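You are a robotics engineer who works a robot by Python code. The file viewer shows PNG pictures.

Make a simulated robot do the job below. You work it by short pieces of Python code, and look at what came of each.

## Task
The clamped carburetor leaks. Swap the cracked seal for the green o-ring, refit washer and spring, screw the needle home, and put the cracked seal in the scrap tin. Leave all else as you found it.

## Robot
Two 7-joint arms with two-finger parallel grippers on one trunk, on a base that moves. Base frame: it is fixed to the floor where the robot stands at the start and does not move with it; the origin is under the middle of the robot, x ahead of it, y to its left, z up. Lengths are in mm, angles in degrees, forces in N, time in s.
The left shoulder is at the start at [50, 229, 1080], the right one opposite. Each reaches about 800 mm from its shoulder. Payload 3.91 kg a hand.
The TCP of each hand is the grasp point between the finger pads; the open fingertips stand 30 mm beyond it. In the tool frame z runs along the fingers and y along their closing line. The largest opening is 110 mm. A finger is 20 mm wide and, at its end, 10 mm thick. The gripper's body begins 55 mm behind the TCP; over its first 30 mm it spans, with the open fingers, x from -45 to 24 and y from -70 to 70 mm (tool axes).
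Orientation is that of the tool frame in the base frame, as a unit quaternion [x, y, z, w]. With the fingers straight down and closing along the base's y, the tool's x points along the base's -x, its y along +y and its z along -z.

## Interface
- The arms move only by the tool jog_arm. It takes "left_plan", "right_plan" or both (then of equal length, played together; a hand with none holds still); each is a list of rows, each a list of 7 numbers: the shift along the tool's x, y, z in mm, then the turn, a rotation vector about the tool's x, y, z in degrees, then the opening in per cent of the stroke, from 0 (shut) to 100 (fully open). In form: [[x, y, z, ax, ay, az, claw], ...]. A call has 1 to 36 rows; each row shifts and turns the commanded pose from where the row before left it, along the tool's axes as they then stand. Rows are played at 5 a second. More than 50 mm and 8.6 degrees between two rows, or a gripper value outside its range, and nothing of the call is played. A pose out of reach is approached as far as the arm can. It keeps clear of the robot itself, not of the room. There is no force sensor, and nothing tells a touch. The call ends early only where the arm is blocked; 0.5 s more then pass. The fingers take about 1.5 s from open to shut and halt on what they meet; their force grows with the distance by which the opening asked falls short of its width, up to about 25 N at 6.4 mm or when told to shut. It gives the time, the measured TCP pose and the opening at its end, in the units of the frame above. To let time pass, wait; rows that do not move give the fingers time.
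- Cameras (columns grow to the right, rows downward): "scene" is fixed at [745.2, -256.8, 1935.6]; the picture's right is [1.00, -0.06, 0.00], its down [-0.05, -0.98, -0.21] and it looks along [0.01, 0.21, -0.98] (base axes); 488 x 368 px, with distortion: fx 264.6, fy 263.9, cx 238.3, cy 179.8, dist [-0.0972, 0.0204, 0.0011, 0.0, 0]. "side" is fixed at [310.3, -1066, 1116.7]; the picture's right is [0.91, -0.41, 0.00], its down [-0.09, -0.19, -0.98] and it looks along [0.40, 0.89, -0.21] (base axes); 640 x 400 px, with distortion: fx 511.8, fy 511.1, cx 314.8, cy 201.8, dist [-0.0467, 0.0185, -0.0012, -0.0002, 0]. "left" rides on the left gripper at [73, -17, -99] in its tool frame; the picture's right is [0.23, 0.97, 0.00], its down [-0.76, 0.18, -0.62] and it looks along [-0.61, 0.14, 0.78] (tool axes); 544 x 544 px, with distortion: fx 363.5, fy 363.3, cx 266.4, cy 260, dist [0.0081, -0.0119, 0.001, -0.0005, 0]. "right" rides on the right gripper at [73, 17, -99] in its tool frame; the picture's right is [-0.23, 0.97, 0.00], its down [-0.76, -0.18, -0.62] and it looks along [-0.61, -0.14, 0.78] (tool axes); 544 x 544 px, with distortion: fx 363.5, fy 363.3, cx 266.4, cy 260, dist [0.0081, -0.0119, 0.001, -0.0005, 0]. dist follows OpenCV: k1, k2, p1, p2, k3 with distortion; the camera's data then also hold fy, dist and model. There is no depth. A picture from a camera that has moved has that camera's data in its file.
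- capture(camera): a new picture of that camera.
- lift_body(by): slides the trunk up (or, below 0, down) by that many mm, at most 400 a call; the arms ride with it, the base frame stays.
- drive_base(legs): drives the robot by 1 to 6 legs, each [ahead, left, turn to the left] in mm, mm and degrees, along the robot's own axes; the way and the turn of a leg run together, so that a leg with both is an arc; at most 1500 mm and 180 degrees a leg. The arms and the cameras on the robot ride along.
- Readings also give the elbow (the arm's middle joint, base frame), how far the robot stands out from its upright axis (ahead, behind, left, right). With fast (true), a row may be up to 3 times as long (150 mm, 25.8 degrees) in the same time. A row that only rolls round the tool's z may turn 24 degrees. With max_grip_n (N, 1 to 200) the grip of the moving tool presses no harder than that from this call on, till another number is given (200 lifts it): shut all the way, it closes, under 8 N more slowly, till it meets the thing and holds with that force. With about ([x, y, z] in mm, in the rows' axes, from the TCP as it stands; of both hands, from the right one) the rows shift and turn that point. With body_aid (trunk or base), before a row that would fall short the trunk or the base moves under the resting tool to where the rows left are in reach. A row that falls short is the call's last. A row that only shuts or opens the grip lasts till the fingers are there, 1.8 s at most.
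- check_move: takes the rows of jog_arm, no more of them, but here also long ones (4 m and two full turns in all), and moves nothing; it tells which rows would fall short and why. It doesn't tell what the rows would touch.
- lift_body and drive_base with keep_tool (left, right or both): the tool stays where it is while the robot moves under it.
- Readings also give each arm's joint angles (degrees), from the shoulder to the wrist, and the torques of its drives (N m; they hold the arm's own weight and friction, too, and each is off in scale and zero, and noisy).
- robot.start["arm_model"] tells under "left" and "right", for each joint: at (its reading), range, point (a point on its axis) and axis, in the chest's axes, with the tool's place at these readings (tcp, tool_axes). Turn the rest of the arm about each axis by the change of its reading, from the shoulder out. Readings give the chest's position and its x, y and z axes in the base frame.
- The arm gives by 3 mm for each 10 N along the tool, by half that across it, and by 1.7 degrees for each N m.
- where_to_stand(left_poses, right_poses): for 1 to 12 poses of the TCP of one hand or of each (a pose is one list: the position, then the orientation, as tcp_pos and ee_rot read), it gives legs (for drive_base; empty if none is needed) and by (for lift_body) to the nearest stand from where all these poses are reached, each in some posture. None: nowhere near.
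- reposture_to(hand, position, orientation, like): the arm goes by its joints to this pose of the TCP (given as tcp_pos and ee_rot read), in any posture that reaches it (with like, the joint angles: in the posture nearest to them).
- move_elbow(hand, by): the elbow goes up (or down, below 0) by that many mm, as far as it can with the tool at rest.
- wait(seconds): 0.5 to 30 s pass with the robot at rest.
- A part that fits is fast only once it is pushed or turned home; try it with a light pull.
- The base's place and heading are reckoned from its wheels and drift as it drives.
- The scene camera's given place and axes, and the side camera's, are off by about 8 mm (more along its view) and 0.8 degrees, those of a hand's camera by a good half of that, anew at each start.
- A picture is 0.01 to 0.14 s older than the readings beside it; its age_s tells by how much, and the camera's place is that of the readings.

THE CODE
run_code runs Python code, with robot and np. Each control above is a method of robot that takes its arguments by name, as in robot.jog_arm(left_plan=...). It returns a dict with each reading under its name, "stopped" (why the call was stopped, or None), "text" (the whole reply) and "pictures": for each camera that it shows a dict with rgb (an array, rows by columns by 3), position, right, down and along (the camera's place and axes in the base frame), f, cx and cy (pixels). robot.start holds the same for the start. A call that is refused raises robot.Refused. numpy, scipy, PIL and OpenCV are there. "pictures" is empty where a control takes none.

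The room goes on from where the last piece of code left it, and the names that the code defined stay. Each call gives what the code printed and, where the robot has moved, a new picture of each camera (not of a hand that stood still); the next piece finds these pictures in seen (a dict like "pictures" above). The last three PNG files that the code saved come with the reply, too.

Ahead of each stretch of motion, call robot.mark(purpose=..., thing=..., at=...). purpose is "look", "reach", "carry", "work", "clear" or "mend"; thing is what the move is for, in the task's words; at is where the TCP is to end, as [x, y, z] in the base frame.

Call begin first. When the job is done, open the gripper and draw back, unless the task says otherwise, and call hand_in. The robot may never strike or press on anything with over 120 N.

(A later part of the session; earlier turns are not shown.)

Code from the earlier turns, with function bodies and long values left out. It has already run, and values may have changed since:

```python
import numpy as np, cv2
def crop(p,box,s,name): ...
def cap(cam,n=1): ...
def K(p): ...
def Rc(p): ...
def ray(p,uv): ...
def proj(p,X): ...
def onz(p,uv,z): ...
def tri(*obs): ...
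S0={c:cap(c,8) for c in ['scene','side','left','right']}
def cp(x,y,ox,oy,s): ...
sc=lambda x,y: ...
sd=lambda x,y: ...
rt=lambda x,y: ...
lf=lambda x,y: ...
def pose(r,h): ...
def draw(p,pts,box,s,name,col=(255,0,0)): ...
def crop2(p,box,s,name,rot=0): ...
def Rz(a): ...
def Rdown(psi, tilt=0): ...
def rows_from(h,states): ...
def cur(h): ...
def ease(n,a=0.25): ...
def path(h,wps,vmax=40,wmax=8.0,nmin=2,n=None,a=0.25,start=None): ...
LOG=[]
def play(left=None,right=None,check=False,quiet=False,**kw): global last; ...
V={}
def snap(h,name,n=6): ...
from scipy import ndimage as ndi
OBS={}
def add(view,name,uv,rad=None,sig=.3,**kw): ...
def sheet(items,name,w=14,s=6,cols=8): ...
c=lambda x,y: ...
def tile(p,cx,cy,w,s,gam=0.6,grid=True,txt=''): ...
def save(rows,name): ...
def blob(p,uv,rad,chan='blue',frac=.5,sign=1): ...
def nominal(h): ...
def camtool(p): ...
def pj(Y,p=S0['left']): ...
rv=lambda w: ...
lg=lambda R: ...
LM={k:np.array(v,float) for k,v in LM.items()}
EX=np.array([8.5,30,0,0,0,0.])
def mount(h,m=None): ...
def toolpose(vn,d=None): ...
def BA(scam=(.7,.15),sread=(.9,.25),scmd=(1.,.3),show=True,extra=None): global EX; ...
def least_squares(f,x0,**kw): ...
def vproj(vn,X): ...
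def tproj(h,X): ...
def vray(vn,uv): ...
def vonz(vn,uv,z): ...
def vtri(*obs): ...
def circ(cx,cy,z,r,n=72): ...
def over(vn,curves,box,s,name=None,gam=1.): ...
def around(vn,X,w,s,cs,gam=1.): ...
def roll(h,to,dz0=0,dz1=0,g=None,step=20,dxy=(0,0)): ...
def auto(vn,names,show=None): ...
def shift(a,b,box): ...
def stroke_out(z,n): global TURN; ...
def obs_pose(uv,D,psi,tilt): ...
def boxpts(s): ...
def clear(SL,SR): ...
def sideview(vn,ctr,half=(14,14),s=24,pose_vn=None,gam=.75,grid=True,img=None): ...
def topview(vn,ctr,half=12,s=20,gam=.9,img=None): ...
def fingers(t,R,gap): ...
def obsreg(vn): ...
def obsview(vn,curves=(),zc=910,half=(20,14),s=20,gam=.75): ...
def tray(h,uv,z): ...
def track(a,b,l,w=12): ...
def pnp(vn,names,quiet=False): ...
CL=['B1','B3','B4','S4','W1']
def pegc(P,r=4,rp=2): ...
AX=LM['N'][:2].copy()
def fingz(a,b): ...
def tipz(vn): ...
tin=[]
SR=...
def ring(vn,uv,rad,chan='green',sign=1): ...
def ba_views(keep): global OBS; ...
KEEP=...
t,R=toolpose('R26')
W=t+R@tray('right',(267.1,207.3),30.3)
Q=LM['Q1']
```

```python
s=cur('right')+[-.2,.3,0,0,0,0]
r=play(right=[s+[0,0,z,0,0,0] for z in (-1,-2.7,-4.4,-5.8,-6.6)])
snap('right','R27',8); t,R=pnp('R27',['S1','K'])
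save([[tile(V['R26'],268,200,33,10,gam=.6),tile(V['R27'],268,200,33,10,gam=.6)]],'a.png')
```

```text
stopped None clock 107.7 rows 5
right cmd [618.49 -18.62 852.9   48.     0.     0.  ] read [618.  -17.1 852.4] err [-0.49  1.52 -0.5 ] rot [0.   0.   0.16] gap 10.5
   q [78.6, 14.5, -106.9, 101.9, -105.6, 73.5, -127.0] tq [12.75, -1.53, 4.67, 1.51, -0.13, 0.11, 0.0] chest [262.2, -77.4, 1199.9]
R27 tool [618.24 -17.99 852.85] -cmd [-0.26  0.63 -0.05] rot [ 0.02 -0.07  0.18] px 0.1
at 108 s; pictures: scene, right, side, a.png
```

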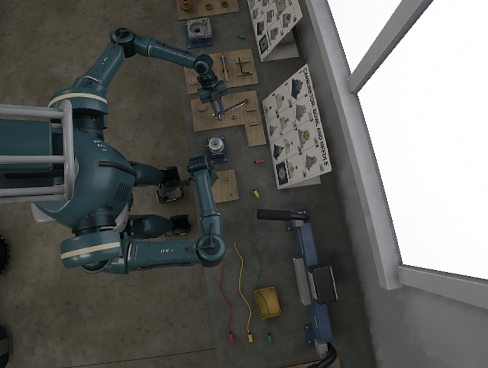

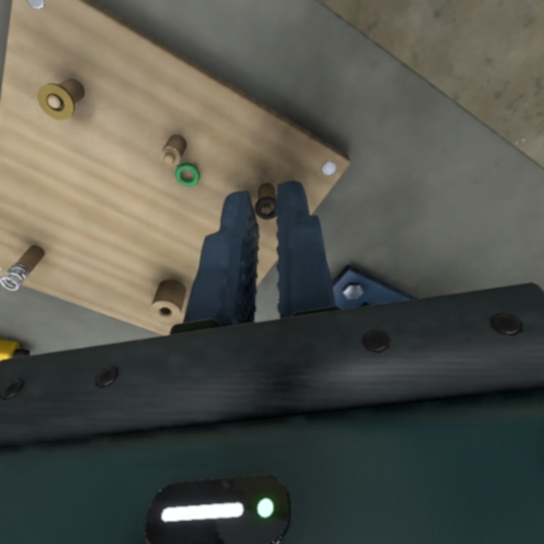

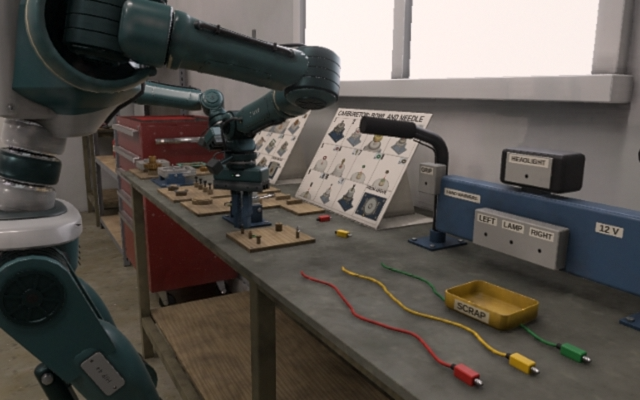

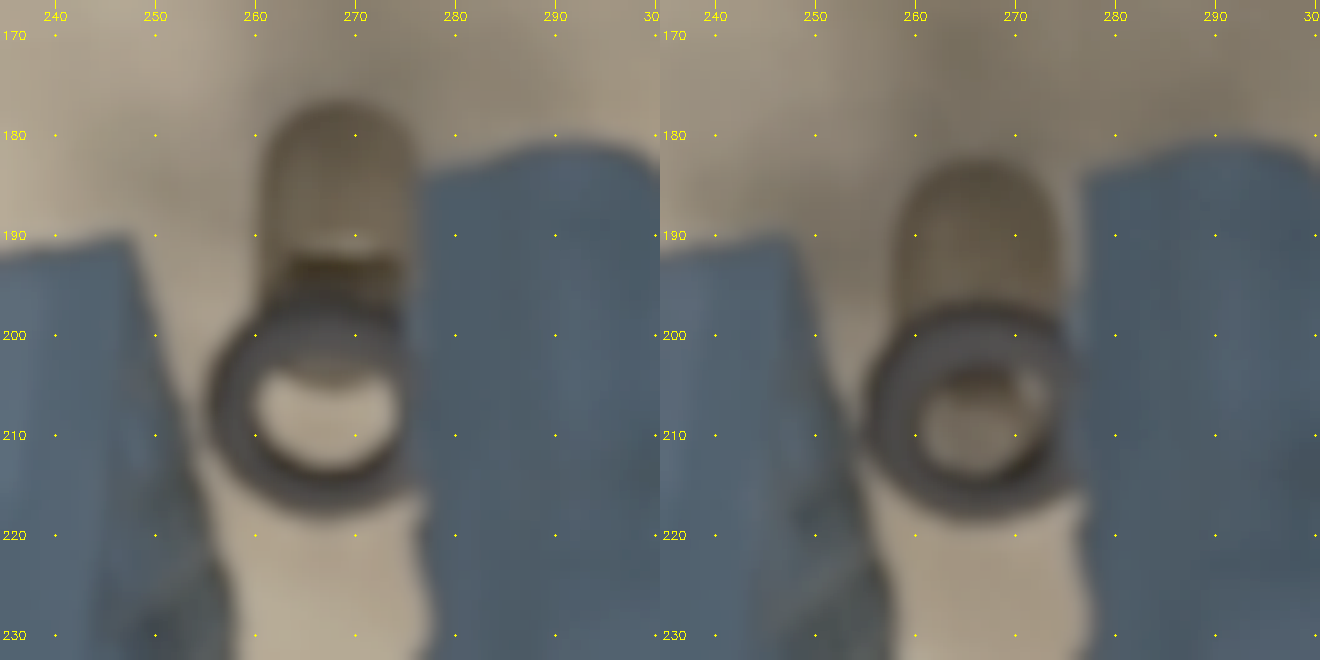

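```python
s=cur('right'); b=s.copy(); b[5]=16
robot.mark(purpose="clear",thing="cracked seal",at=[618.5,-18.6,868])
r=play(right=[b]); snap('right','R28',8); SEAL=cur('right').copy(); t,R=pnp('R28',['S1','K'])
save([[tile(V['R27'],268,200,33,10,gam=.6),tile(V['R28'],268,200,33,10,gam=.6)]],'a.png')
G=LM['G']; d=LM['Q2']-G; print(np.degrees(np.arctan2(-d[1],-d[0])),np.hypot(d[0],d[1]))
for nm in ['Q1','Q2','Q3']: print(nm,Rdown(47).T@(LM[nm]-(G+[0,0,29.5])))
```

```text
stopped None clock 108.3 rows 1
right cmd [618.49 -18.62 852.9   48.     0.    16.  ] read [618.  -17.1 852.3] err [-0.49  1.52 -0.6 ] rot [ 0.09 -0.21  0.26] gap 17.1
   q [78.6, 14.5, -106.9, 101.9, -105.7, 73.4, -126.9] tq [13.52, -1.59, 5.19, 2.07, -0.06, 0.28, 0.0] chest [262.3, -77.3, 1199.8]
R28 tool [618.15 -17.99 852.72] -cmd [-0.34  0.63 -0.18] rot [ 0.04 -0.12  0.21] px 0.1
46.35972999808516 13.480985603101352
Q1 [-14.93  32.33  15.13]
Q2 [13.48  0.15 14.62]
Q3 [ 41.36 -31.55  14.46]
at 108 s; pictures: scene, right, side, a.png
```

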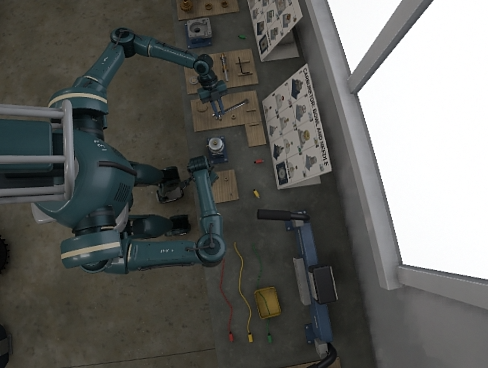

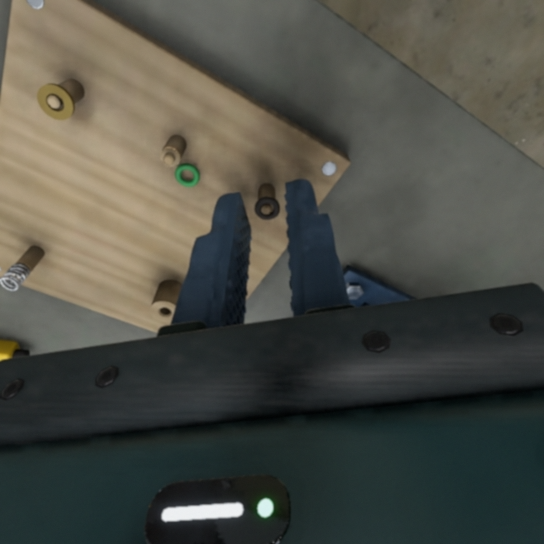

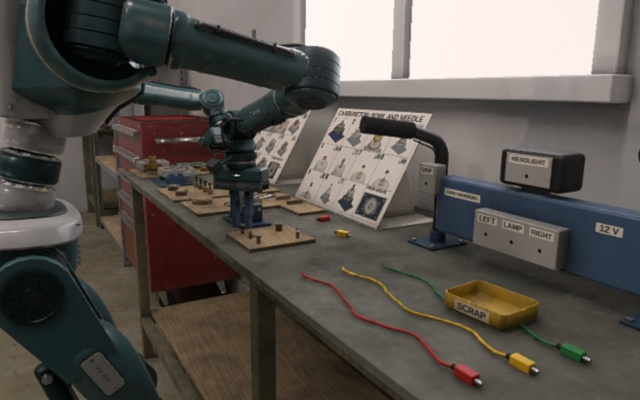

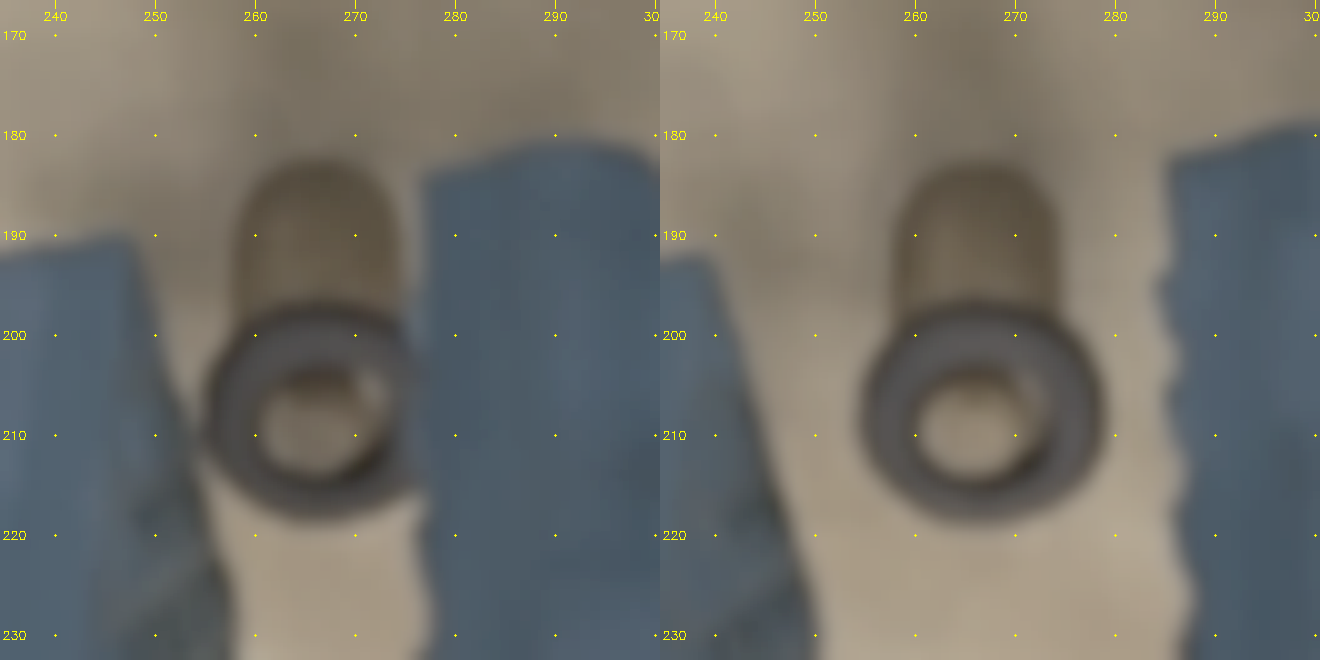

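```python
robot.mark(purpose="reach",thing="green o-ring",at=[632.3,-51.4,838.5])
gx,gy=G[0]+.2+.4,G[1]-.4+.4
SR=path('right',[[618.5,-18.6,864,48,0,16],[625,-35,870,47.5,0,16],[gx,gy,862,47,0,16],[gx,gy,842,47,0,16]],vmax=9)
print(SR.round(1))
r=play(right=SR); snap('right','R29',10)
draw(V['R29'],[vproj('R29',X) for X in LM.values()],(0,0,544,360),2.6,'b.png')
save([[tile(V['R29'],268,200,36,12,gam=.7)]],'a.png')
```

```text
[[618.5 -18.6 854.8  48.    0.   16. ]
 [618.5 -18.6 860.1  48.    0.   16. ]
 [618.7 -19.2 865.3  48.    0.   16. ]
 [621.7 -26.8 868.8  47.8   0.   16. ]
 [625.3 -35.7 870.   47.5   0.   16. ]
 [629.3 -44.7 867.7  47.2   0.   16. ]
 [632.3 -51.1 863.2  47.    0.   16. ]
 [632.5 -51.4 857.3  47.    0.   16. ]
 [632.5 -51.4 849.5  47.    0.   16. ]
 [632.5 -51.4 844.   47.    0.   16. ]
 [632.5 -51.4 842.   47.    0.   16. ]]
stopped None clock 110.9 rows 11
right cmd [632.51 -51.45 842.    47.     0.    16.  ] read [631.7 -51.  841.4] err [-0.81  0.45 -0.6 ] rot [-0.03  0.36  0.13] gap 17.1
   q [78.8, 20.0, -108.9, 103.5, -106.1, 70.8, -129.4] tq [13.56, -1.19, 5.27, 1.47, -0.05, 0.2, 0.04] chest [262.3, -77.3, 1199.7]
at 111 s; pictures: scene, right, side, b.png, a.png
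```

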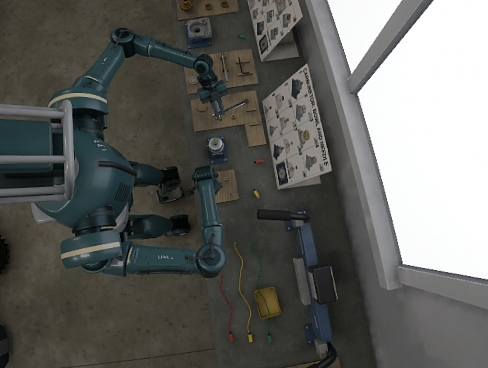

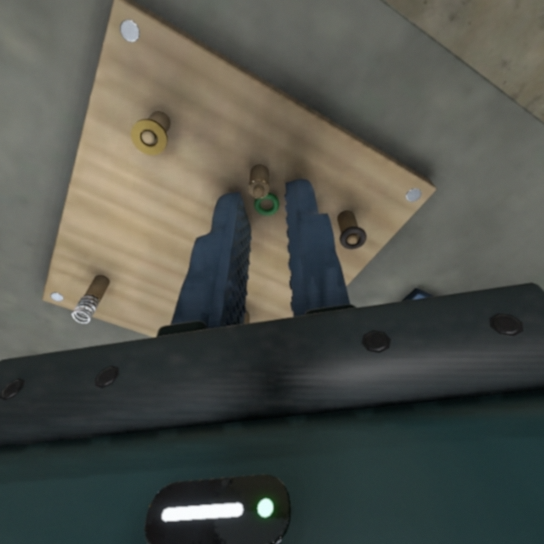

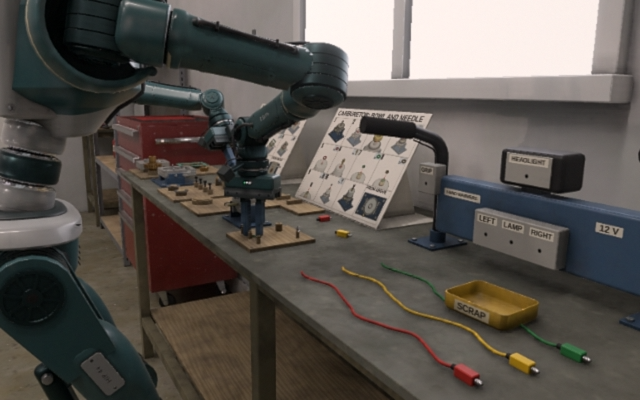

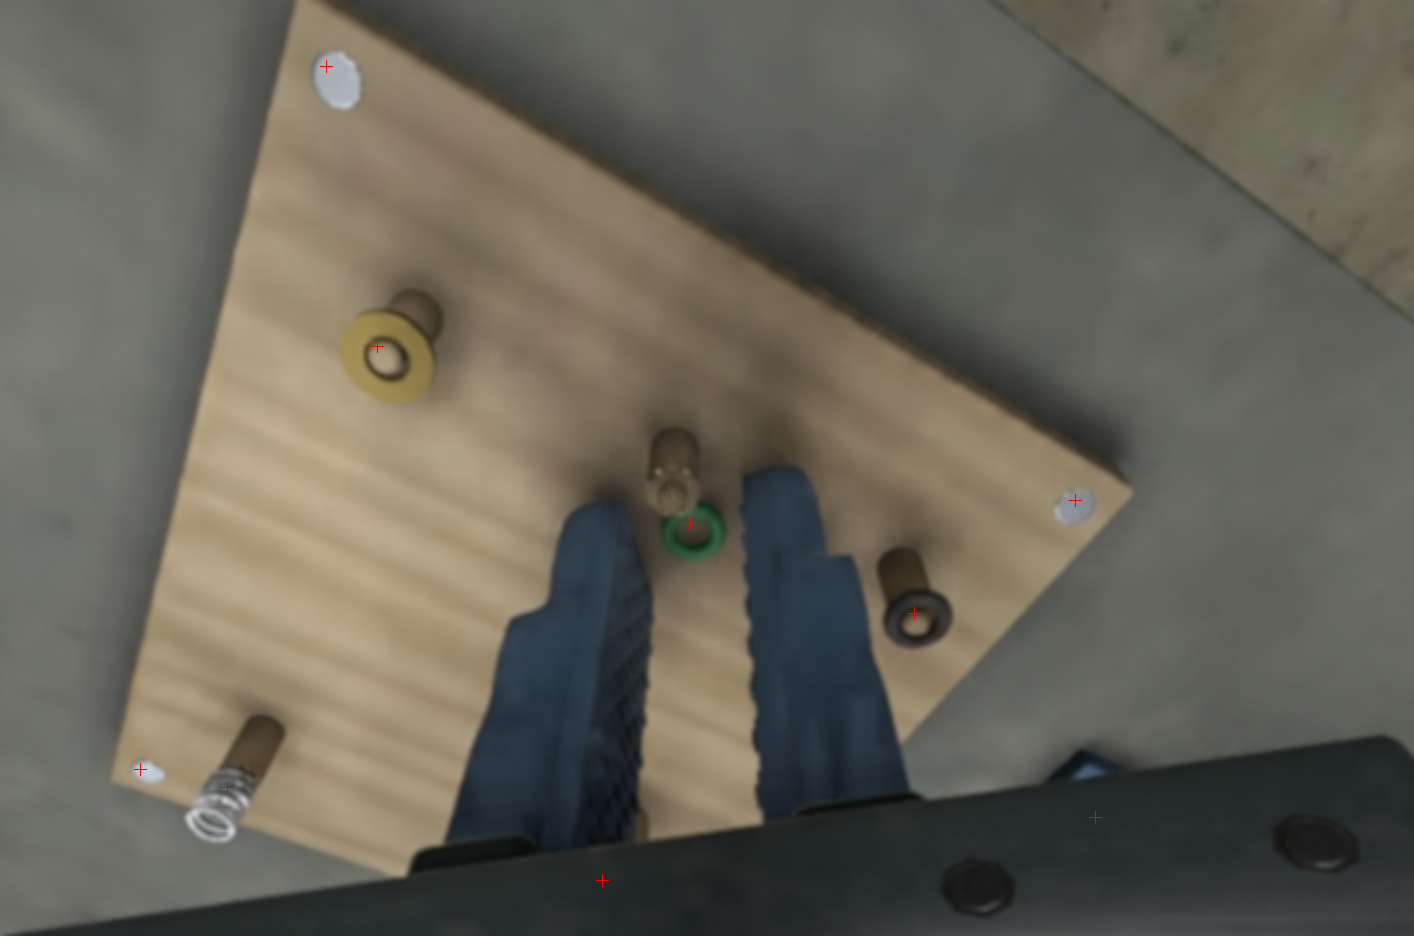

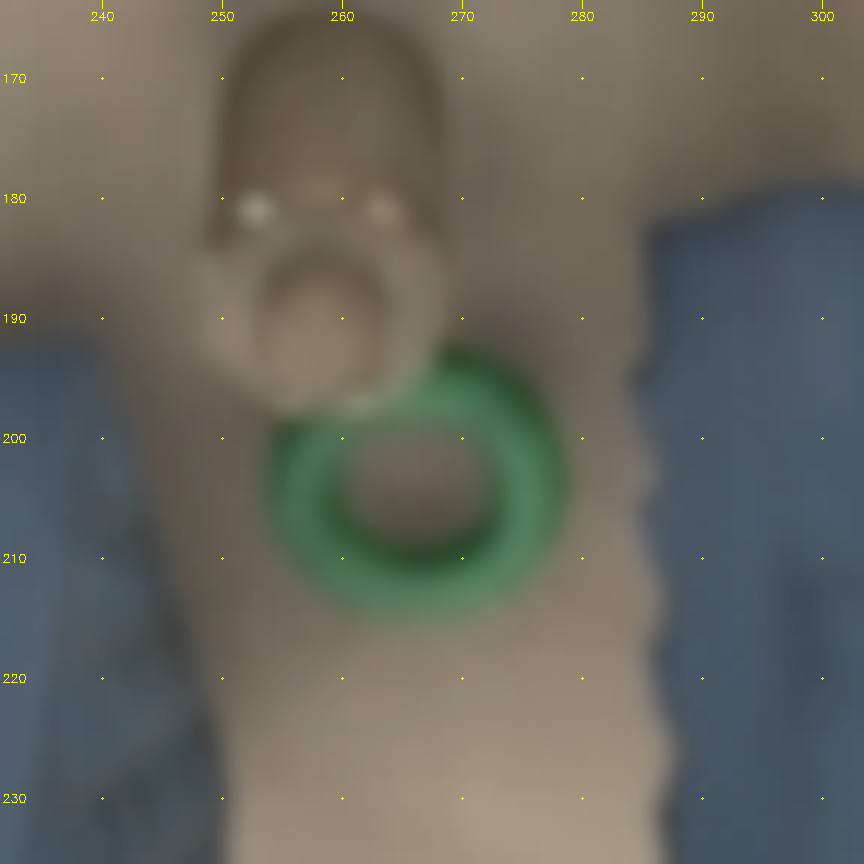

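```python
add('R29','S2',c(338,79),15,chan='chroma'); add('R29','S1',c(1074,507),11,chan='chroma'); add('R29','S3',c(148,771),8,chan='chroma')
add('R29','G',(266.3,203.8),sig=.4); add('R29','Q2',(258,192.3),sig=.5); add('R29','Q3',c(385,357),sig=.4); add('R29','Q1',c(916,622),sig=.5)
KEEP+=['R29']; ba_views(KEEP)
for l in ['S1','S2','S3','Q1','Q2','Q3','Q4','G','N']: print(l,LM[l])
t,R=toolpose('R29'); print(t,t-V['R29']['cmd'][:3],lg(R@Rdown(47).T),'ring in tool',R.T@(LM['G']-t), 'tip z',t[2]-EX[1])
# board corners: height of the board's top
print(vtri(('R29',c(1134,491)),('R26',c(909,408)),('L4',c(1160,380)),('R2',c(952,156))))
print(vtri(('R29',c(111,779)),('R14',c(190,714)),('R7',c(488,465)),('R2',c(367,394))))
```

```text
cost 102.53803683498363 mountL [10.51 -2.93 -4.33 -0.04  0.04  0.02] [0.34 0.22 0.54 0.06 0.08 0.07] 
mountR [ 2.23  1.08 -4.69  0.59  0.47 -0.49] [0.3  0.25 0.56 0.07 0.08 0.07] 
EX [ 9.67 30.26  0.85 -0.66 -1.18 -0.  ] [0.1  0.49 0.09 0.72 1.39 0.11]
S1 [593.97  -2.81 807.54]
S2 [ 605.63 -123.3   807.6 ]
S3 [ 741.15 -110.21  807.67]
Q1 [618.61 -18.42 823.66]
Q2 [622.71 -61.29 824.05]
Q3 [ 626.82 -103.22  824.09]
Q4 [716.5  -94.11 823.86]
G [631.97 -51.47 809.07]
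N [666.   111.72 927.37]
[632.35 -50.74 841.42] [-0.16  0.71 -0.58] [-0.06  0.27  0.2 ] ring in tool [ 0.67 -0.3  32.35] tip z 811.1592397425552
(array([586.76,   3.11, 806.69]), [0.07, 0.16, 0.26, 0.35])
(array([ 747.76, -116.06,  807.07]), [0.24, 0.13, 0.32, 0.46])
at 111 s; pictures: none, as the robot has not moved
```

```python
s=cur('right')+[.1,-.2,0,0,0,0]
r=play(right=[s+[0,0,z,0,0,0] for z in (-1.3,-2.6,-3.4)])
snap('right','R30',10); t,R=pnp('R30',['S1','S2','S3']); print('tip z',t[2]-EX[1],'ring in tool',R.T@(LM['G']-t))
```

```text
stopped None clock 111.7 rows 3
right cmd [632.61 -51.65 838.6   47.     0.    16.  ] read [631.3 -50.  839. ] err [-1.31  1.65  0.4 ] rot [0.06 0.15 0.18] gap 17.0
   q [78.5, 19.9, -109.1, 103.2, -106.4, 70.6, -129.4] tq [12.32, -1.67, 4.04, 1.68, -0.12, 0.16, 0.1] chest [262.2, -77.4, 1199.7]
R30 tool [632.43 -50.88 839.06] -cmd [-0.18  0.77  0.46] rot [0.04 0.18 0.2 ] px 0.08
tip z 808.7995268011218 ring in tool [ 0.7  -0.14 29.99]
at 112 s; pictures: scene, side
```

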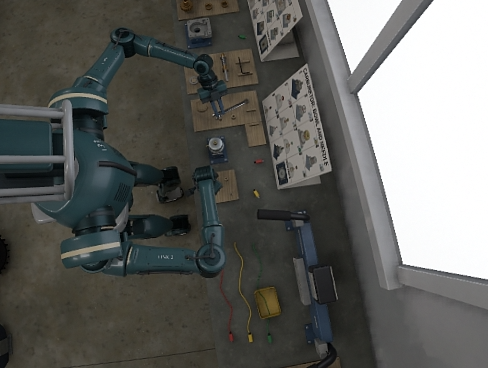

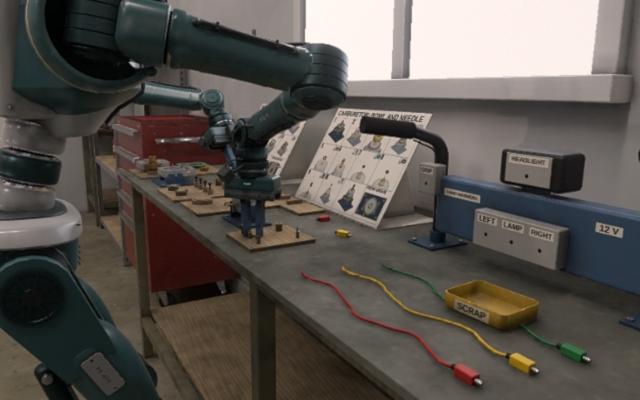

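```python
def tq(h,n=3):
    a=np.array([robot.wait(seconds=.5)[h+'_joint torques'] for i in range(n)]); return a.mean(0),a.std(0)
print(tq('right',3))
for rr,cc in LOG[-9:]: print(cc['right'][:3],rr['right_joint torques'],rr['right_joint angles'])
save([[tile(V['R29'],268,200,55,6,gam=.6),tile(V['R30'],268,200,55,6,gam=.6)]],'a.png')
```

```text
(array([12.67, -1.05,  4.41,  1.83, -0.05,  0.18,  0.05]), array([0.16, 0.1 , 0.11, 0.23, 0.04, 0.03, 0.02]))
[666.3 111.1 935. ] [14.57, -1.77, 4.88, 0.96, -0.07, 0.2, 0.05] [85.0, -7.5, -98.1, 70.7, -92.1, 81.5, -161.3]
[666.2 111.1 935.9] [14.73, -1.54, 4.79, 0.72, -0.04, 0.29, 0.04] [85.1, -7.5, -98.0, 70.7, -92.1, 81.5, -161.4]
[666.2 111.1 935.9] [15.4, -1.43, 5.47, 1.07, -0.1, 0.2, 0.02] [85.1, -7.5, -98.0, 70.7, -92.1, 81.5, -161.4]
[666.2 111.1 958. ] [14.8, -0.58, 5.28, 0.78, 0.01, 0.25, 0.02] [87.2, -7.2, -96.4, 71.8, -90.6, 83.5, -161.0]
[618.69 -18.92 859.5 ] [12.76, -1.59, 5.03, 1.35, -0.02, 0.19, -0.02] [79.2, 14.8, -106.4, 102.7, -105.1, 74.0, -126.8]
[618.49 -18.62 852.9 ] [12.75, -1.53, 4.67, 1.51, -0.13, 0.11, 0.0] [78.6, 14.5, -106.9, 101.9, -105.6, 73.5, -127.0]
[618.49 -18.62 852.9 ] [13.52, -1.59, 5.19, 2.07, -0.06, 0.28, 0.0] [78.6, 14.5, -106.9, 101.9, -105.7, 73.4, -126.9]
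[632.51 -51.45 842.  ] [13.56, -1.19, 5.27, 1.47, -0.05, 0.2, 0.04] [78.8, 20.0, -108.9, 103.5, -106.1, 70.8, -129.4]
[632.61 -51.65 838.6 ] [12.32, -1.67, 4.04, 1.68, -0.12, 0.16, 0.1] [78.5, 19.9, -109.1, 103.2, -106.4, 70.6, -129.4]
at 113 s; pictures: scene, side, a.png
```

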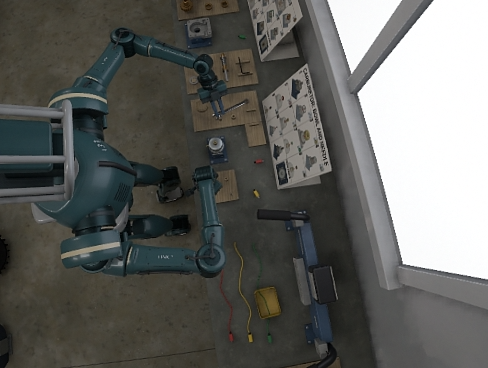

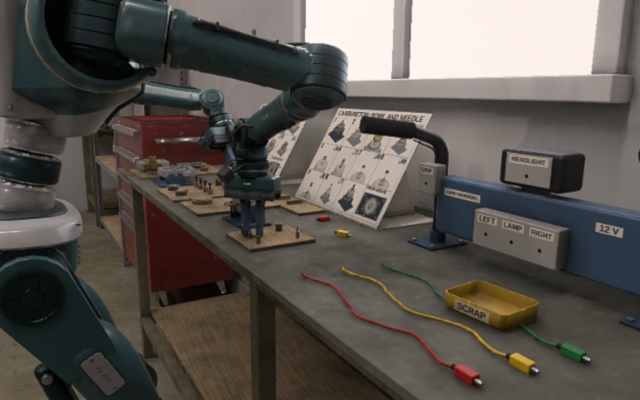

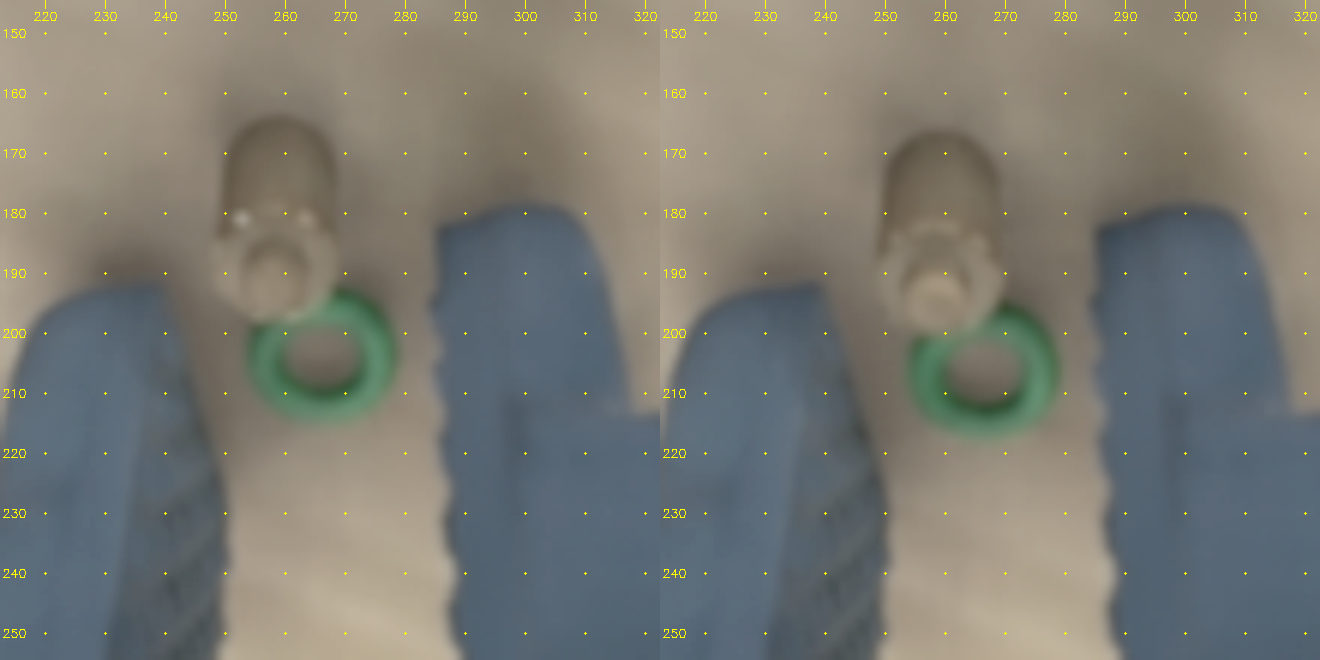

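```python
s=cur('right')+[0,0,1.0,0,0,0]
r=play(right=[s]); snap('right','R31',10); t,R=pnp('R31',['S1','S2','S3']); print('tip z',t[2]-EX[1],'ring in tool',R.T@(LM['G']-t))
print(shift('R30','R31',(120,20,175,160)),shift('R30','R31',(252,170,282,220)))
```

```text
stopped None clock 113.6 rows 1
right cmd [632.61 -51.65 839.6   47.     0.    16.  ] read [631.3 -50.  839. ] err [-1.31  1.65 -0.6 ] rot [0.   0.   0.18] gap 17.2
   q [78.6, 19.9, -109.1, 103.3, -106.4, 70.6, -129.4] tq [14.35, -0.9, 4.91, 2.25, 0.17, 0.29, -0.05] chest [262.3, -77.3, 1199.6]
R31 tool [632.38 -50.83 839.06] -cmd [-0.23  0.81 -0.54] rot [0.01 0.12 0.19] px 0.04
tip z 808.8023037272629 ring in tool [ 0.7  -0.18 29.99]
(array([-0.16,  0.05], dtype=float32), 0.998) (array([-0.07,  0.15], dtype=float32), 0.99)
at 114 s; pictures: scene, side
```

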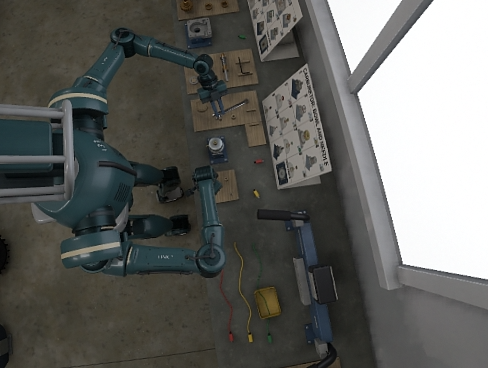

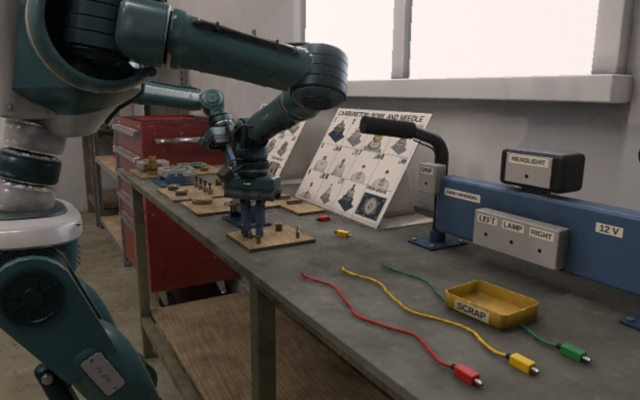

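```python
a=cur('right')+[0,0,.5,0,0,0]; b=a.copy(); b[5]=0
r=play(right=[a,b],max_grip_n=5); snap('right','R32',10); t,R=pnp('R32',['S1','S2','S3'])
save([[tile(V['R31'],268,203,33,10,gam=.6),tile(V['R32'],268,203,33,10,gam=.6)]],'a.png')
```

```text
stopped None clock 114.7 rows 2
right cmd [632.61 -51.65 840.1   47.     0.     0.  ] read [631.4 -50.1 839. ] err [-1.21  1.55 -1.1 ] rot [0.06 0.15 0.18] gap 10.3
   q [78.6, 19.9, -109.1, 103.3, -106.4, 70.6, -129.4] tq [13.57, -1.21, 5.05, 2.07, -0.04, 0.22, 0.03] chest [262.4, -77.3, 1199.7]
R32 tool [632.48 -50.99 839.08] -cmd [-0.13  0.66 -1.02] rot [0.01 0.17 0.2 ] px 0.07
at 115 s; pictures: scene, right, side, a.png
```

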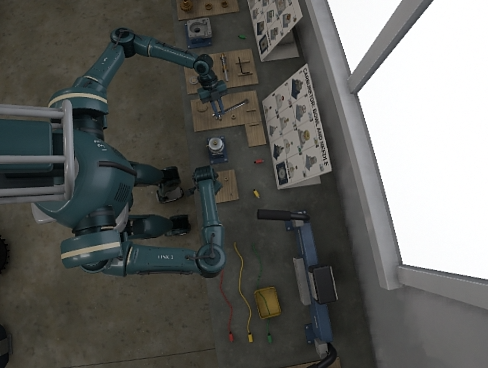

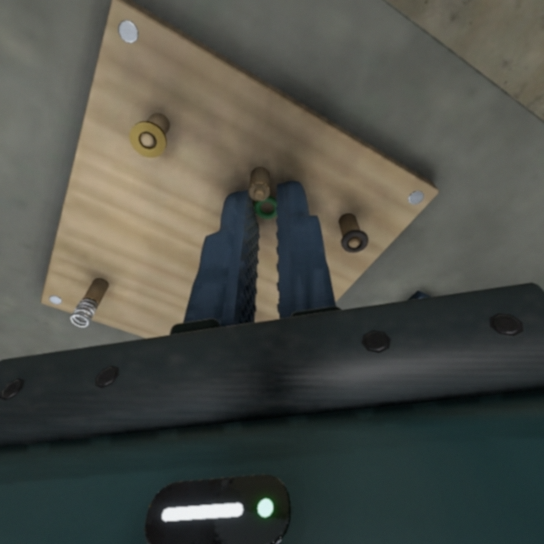

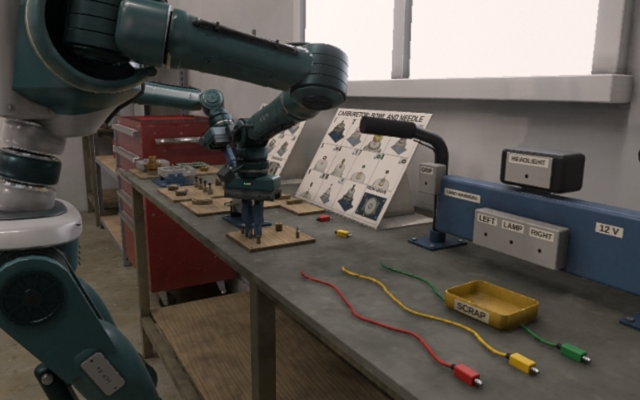

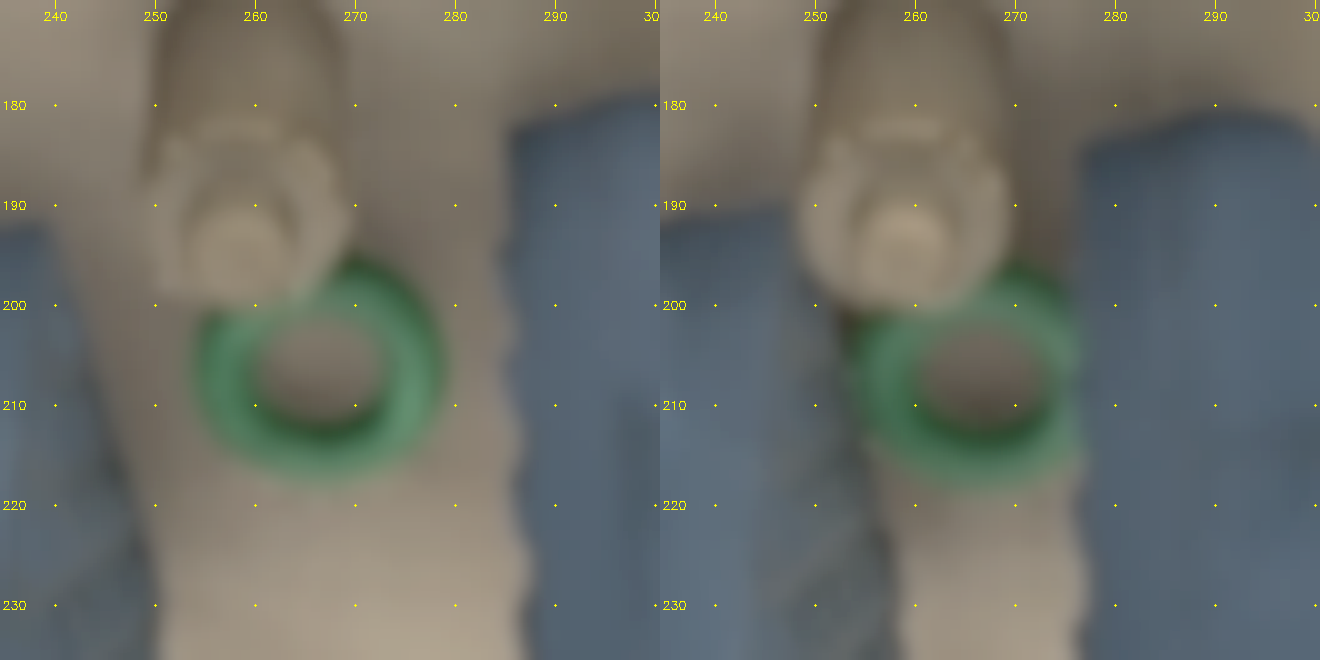

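```python
robot.mark(purpose="carry",thing="green o-ring",at=[666.3,111.4,935.3])
s=cur('right')
A=np.array([s+[0,0,z,0,0,0] for z in (1.5,5,11,19)])
B=path('right',[[633,-50,878,47.5,0,0],[640,-15,925,54,0,0],[661,80,962,67,0,0],[666.4,111.5,952,70,0,0],[666.4,111.5,941,70,0,0]],vmax=22,start=A[-1],a=.2)
SR=np.vstack([A,B]); print(SR.round(1))
r=play(right=SR); snap('right','R33',10); snap('left','O19',12); t,R=pnp('R33',CL); AX=LM['N'][:2].copy()
save([[obsview('O19',fingers(t-[0,0,.8],R,r['right_finger_gap']),zc=907,half=(16,10),s=30),tile(V['R33'],268,200,30,10,gam=.7)]],'a.png')
```

```text
[[632.6 -51.6 841.6  47.    0.    0. ]
 [632.6 -51.6 845.1  47.    0.    0. ]
 [632.6 -51.6 851.1  47.    0.    0. ]
 [632.6 -51.6 859.1  47.    0.    0. ]
 [632.6 -51.5 863.5  47.1   0.    0. ]
 [632.9 -50.3 876.   47.4   0.    0. ]
 [634.3 -43.7 894.5  48.8   0.    0. ]
 [637.1 -29.2 912.7  51.5   0.    0. ]
 [640.4 -13.1 926.4  54.3   0.    0. ]
 [644.3   4.3 937.5  57.    0.    0. ]
 [648.8  24.1 947.7  59.9   0.    0. ]
 [653.7  45.2 955.9  62.8   0.    0. ]
 [658.3  66.5 961.   65.5   0.    0. ]
 [662.5  88.3 961.4  67.8   0.    0. ]
 [666.1 109.8 954.8  69.9   0.    0. ]
 [666.4 111.5 945.9  70.    0.    0. ]
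 [666.4 111.5 941.   70.    0.    0. ]]
stopped None clock 118.5 rows 17
right cmd [666.4 111.5 941.   70.    0.    0. ] read [667.1 112.6 941.5] err [0.7 1.1 0.5] rot [-0.09 -0.07 -0.04] gap 10.3
   q [86.2, -7.7, -98.4, 70.9, -91.0, 81.4, -161.1] tq [14.79, -1.02, 4.47, 0.91, -0.04, 0.17, 0.09] chest [262.4, -77.3, 1199.7]
R33 tool [666.23 111.98 940.6 ] -cmd [-0.17  0.48 -0.4 ] rot [-0.15 -0.02 -0.04] px 0.16
at 119 s; pictures: scene, right, side, a.png
```

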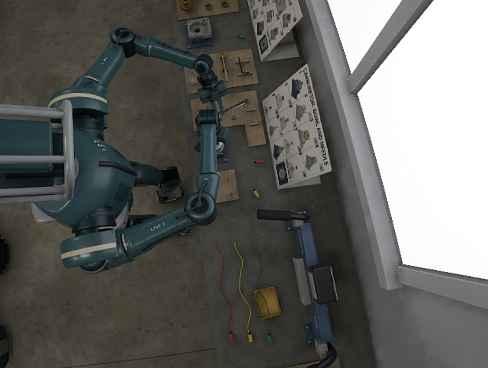

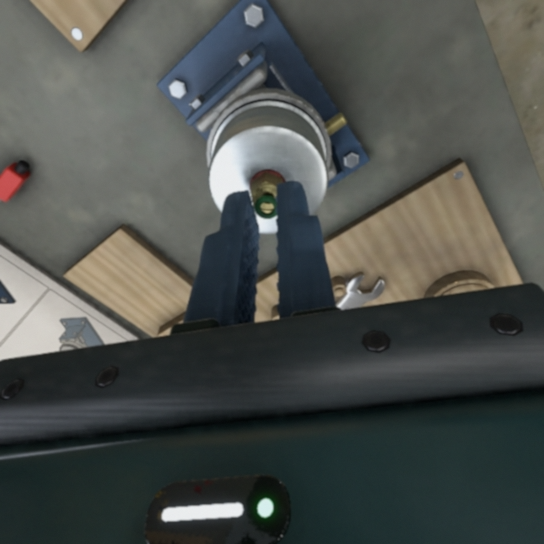

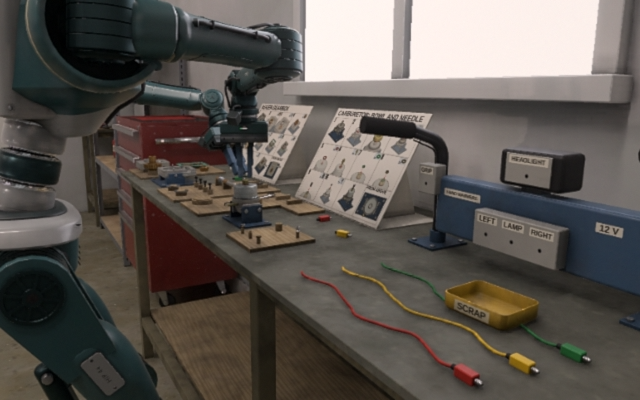

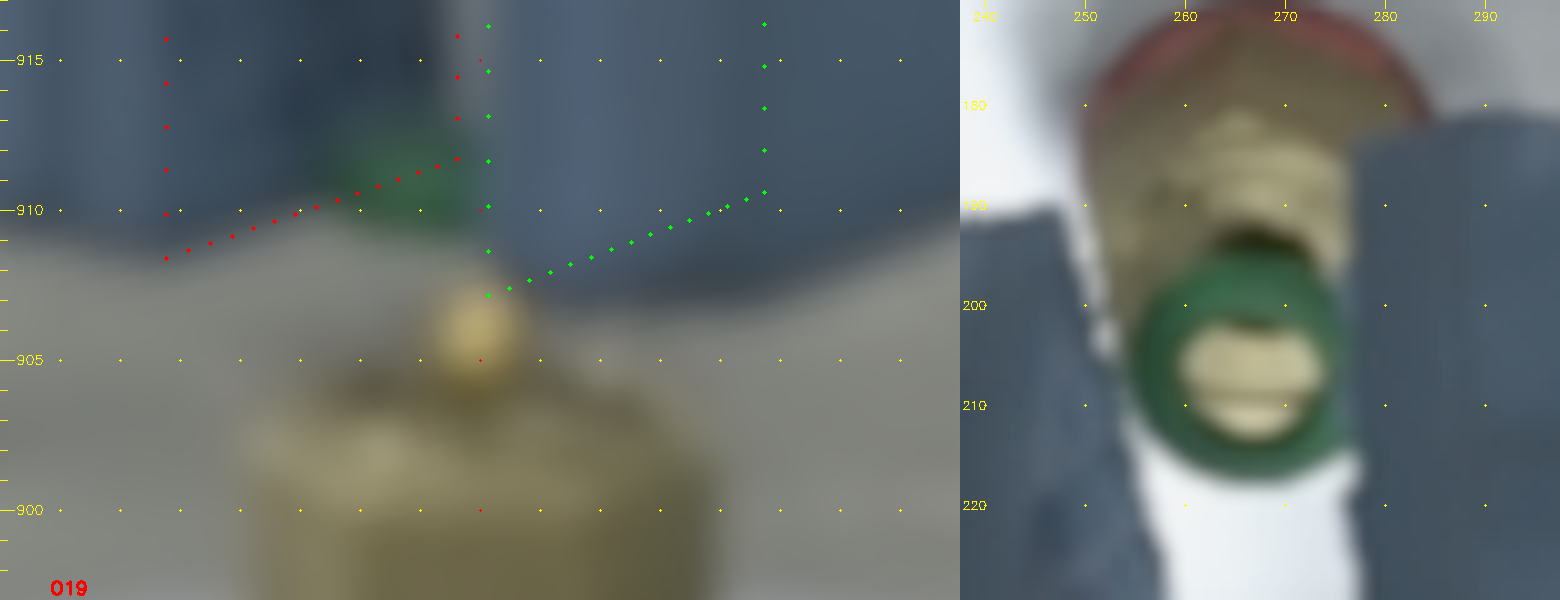

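```python
s=cur('right')+[0,.15,0,0,0,0]
r=play(right=[s+[0,0,z,0,0,0] for z in (-1.2,-3,-4.6,-5.6,-6.2)])
snap('right','R34',10); snap('left','O20',12); t,R=pnp('R34',CL)
save([[obsview('O20',zc=905,half=(14,9),s=30),around('R34',[AX[0],AX[1],904],27,10,[circ(AX[0],AX[1],904.7,5.3),circ(AX[0],AX[1],903.5,7)],.6)],[obsview('O17',zc=905,half=(14,9),s=30),around('R24',[AX[0],AX[1],904],27,10,[circ(AX[0],AX[1],904.7,5.3),circ(AX[0],AX[1],903.5,7)],.6)]],'a.png')
```

```text
stopped None clock 119.7 rows 5
right cmd [666.4  111.65 934.8   70.     0.     0.  ] read [667.  113.2 936.2] err [0.6  1.55 1.4 ] rot [-0.09 -0.07 -0.36] gap 10.3
   q [85.7, -7.8, -98.8, 70.7, -91.4, 80.9, -161.2] tq [14.08, -1.74, 4.95, 0.6, -0.09, 0.19, 0.01] chest [262.3, -77.4, 1199.7]
R34 tool [666.37 112.5  935.13] -cmd [-0.03  0.85  0.33] rot [-0.17 -0.   -0.12] px 0.21
at 120 s; pictures: scene, right, side, a.png
```

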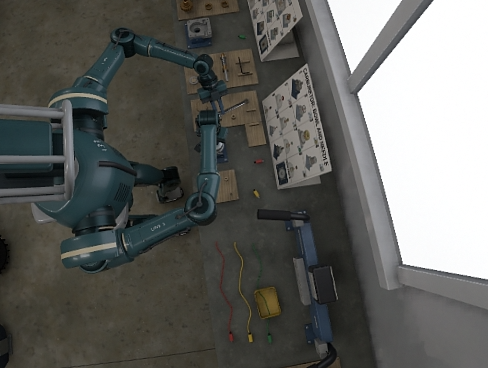

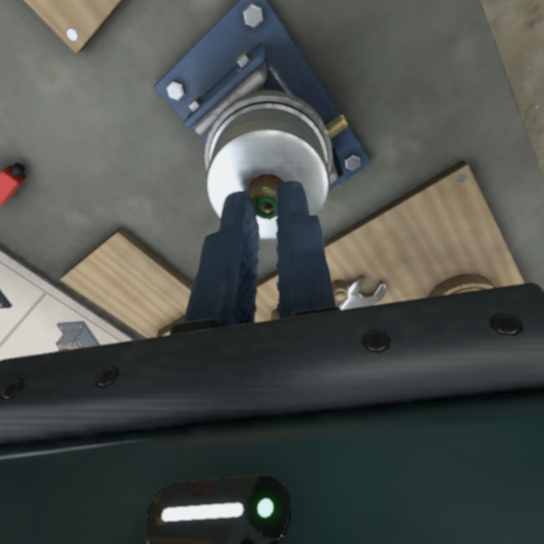

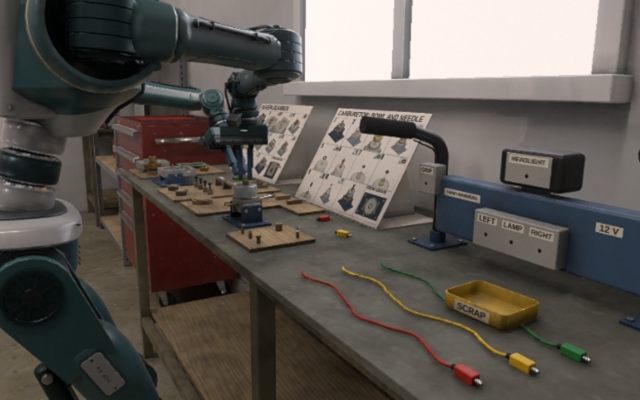

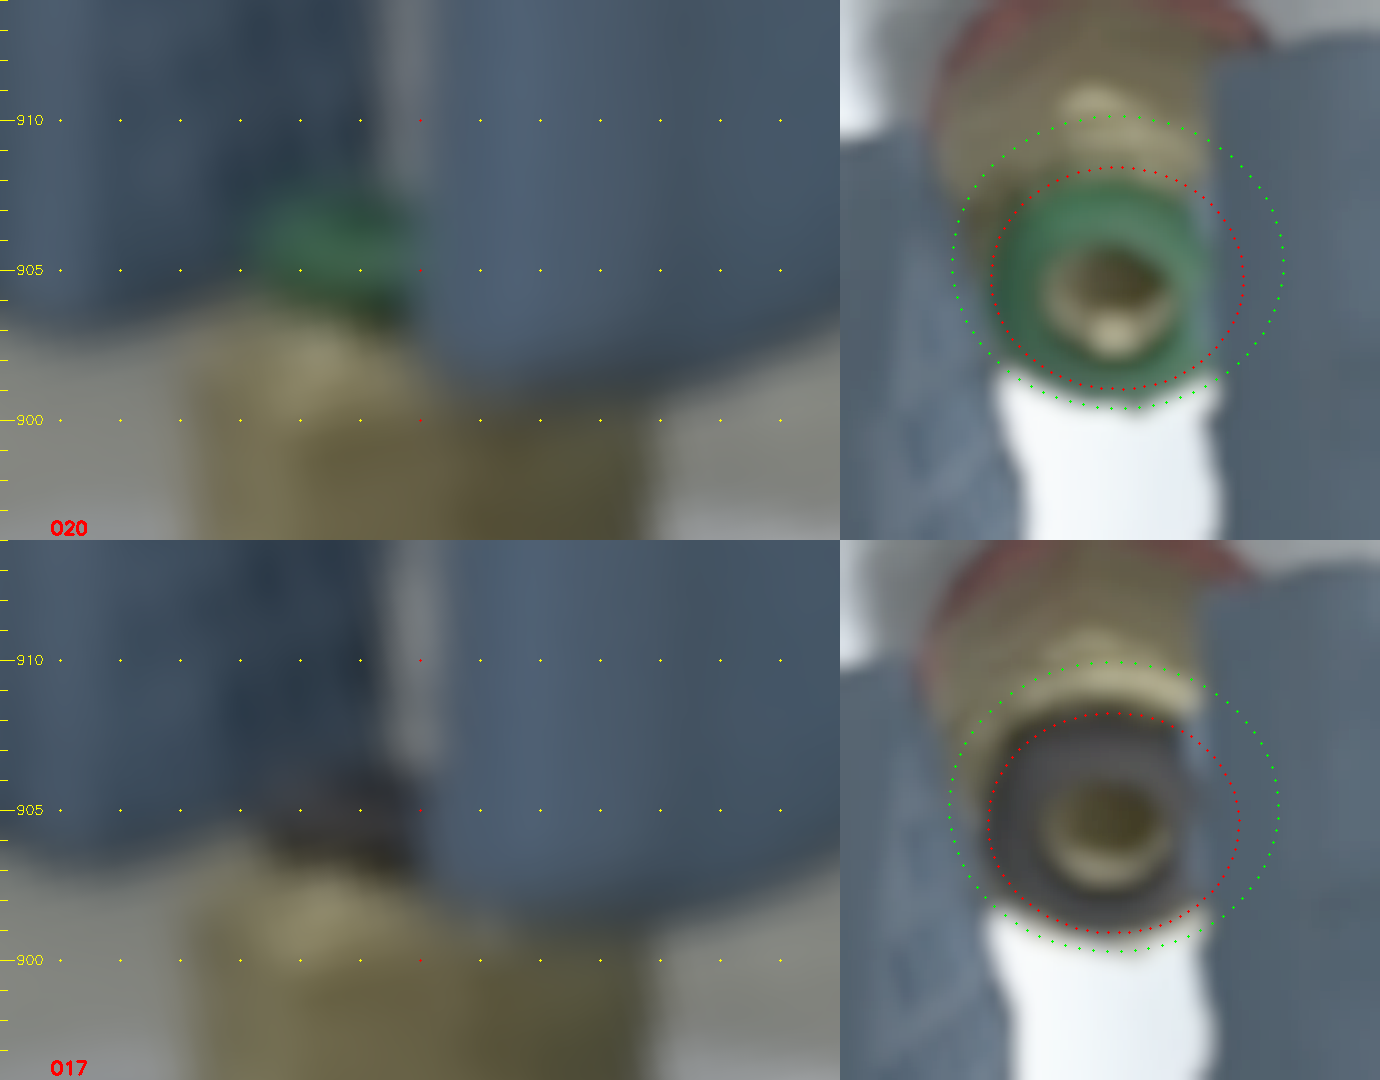

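```python
a=cur('right')+[-.15,-.45,0,0,0,0]
r=play(right=[a],quiet=True); snap('right','R35',8); t,R=pnp('R35',CL)
b=a.copy(); b[5]=15
r=play(right=[b]); snap('right','R36',10); snap('left','O21',12); t,R=pnp('R36',CL)
cs=[circ(AX[0],AX[1],903.7,5.3),circ(AX[0],AX[1],903.5,7)]
save([[obsview('O21',zc=905,half=(14,9),s=30),around('R36',[AX[0],AX[1],904],27,10,cs,.6)],[obsview('O15',zc=905,half=(14,9),s=30),around('R22',[AX[0],AX[1],904],27,10,cs,.6)]],'a.png')
```

```text
R35 tool [666.05 111.88 935.06] -cmd [-0.2   0.68  0.26] rot [-0.05 -0.08 -0.06] px 0.11
stopped None clock 120.8 rows 1
right cmd [666.25 111.2  934.8   70.     0.    15.  ] read [666.9 111.6 933. ] err [ 0.65  0.4  -1.8 ] rot [ 0.07 -0.09  0.05] gap 16.4
   q [85.6, -7.6, -98.9, 70.9, -91.5, 80.7, -161.1] tq [14.98, -1.72, 4.96, 0.86, 0.02, 0.26, 0.02] chest [262.3, -77.3, 1199.6]
R36 tool [666.18 111.56 933.86] -cmd [-0.07  0.36 -0.94] rot [-0.01 -0.03 -0.04] px 0.15
at 121 s; pictures: scene, right, side, a.png
```

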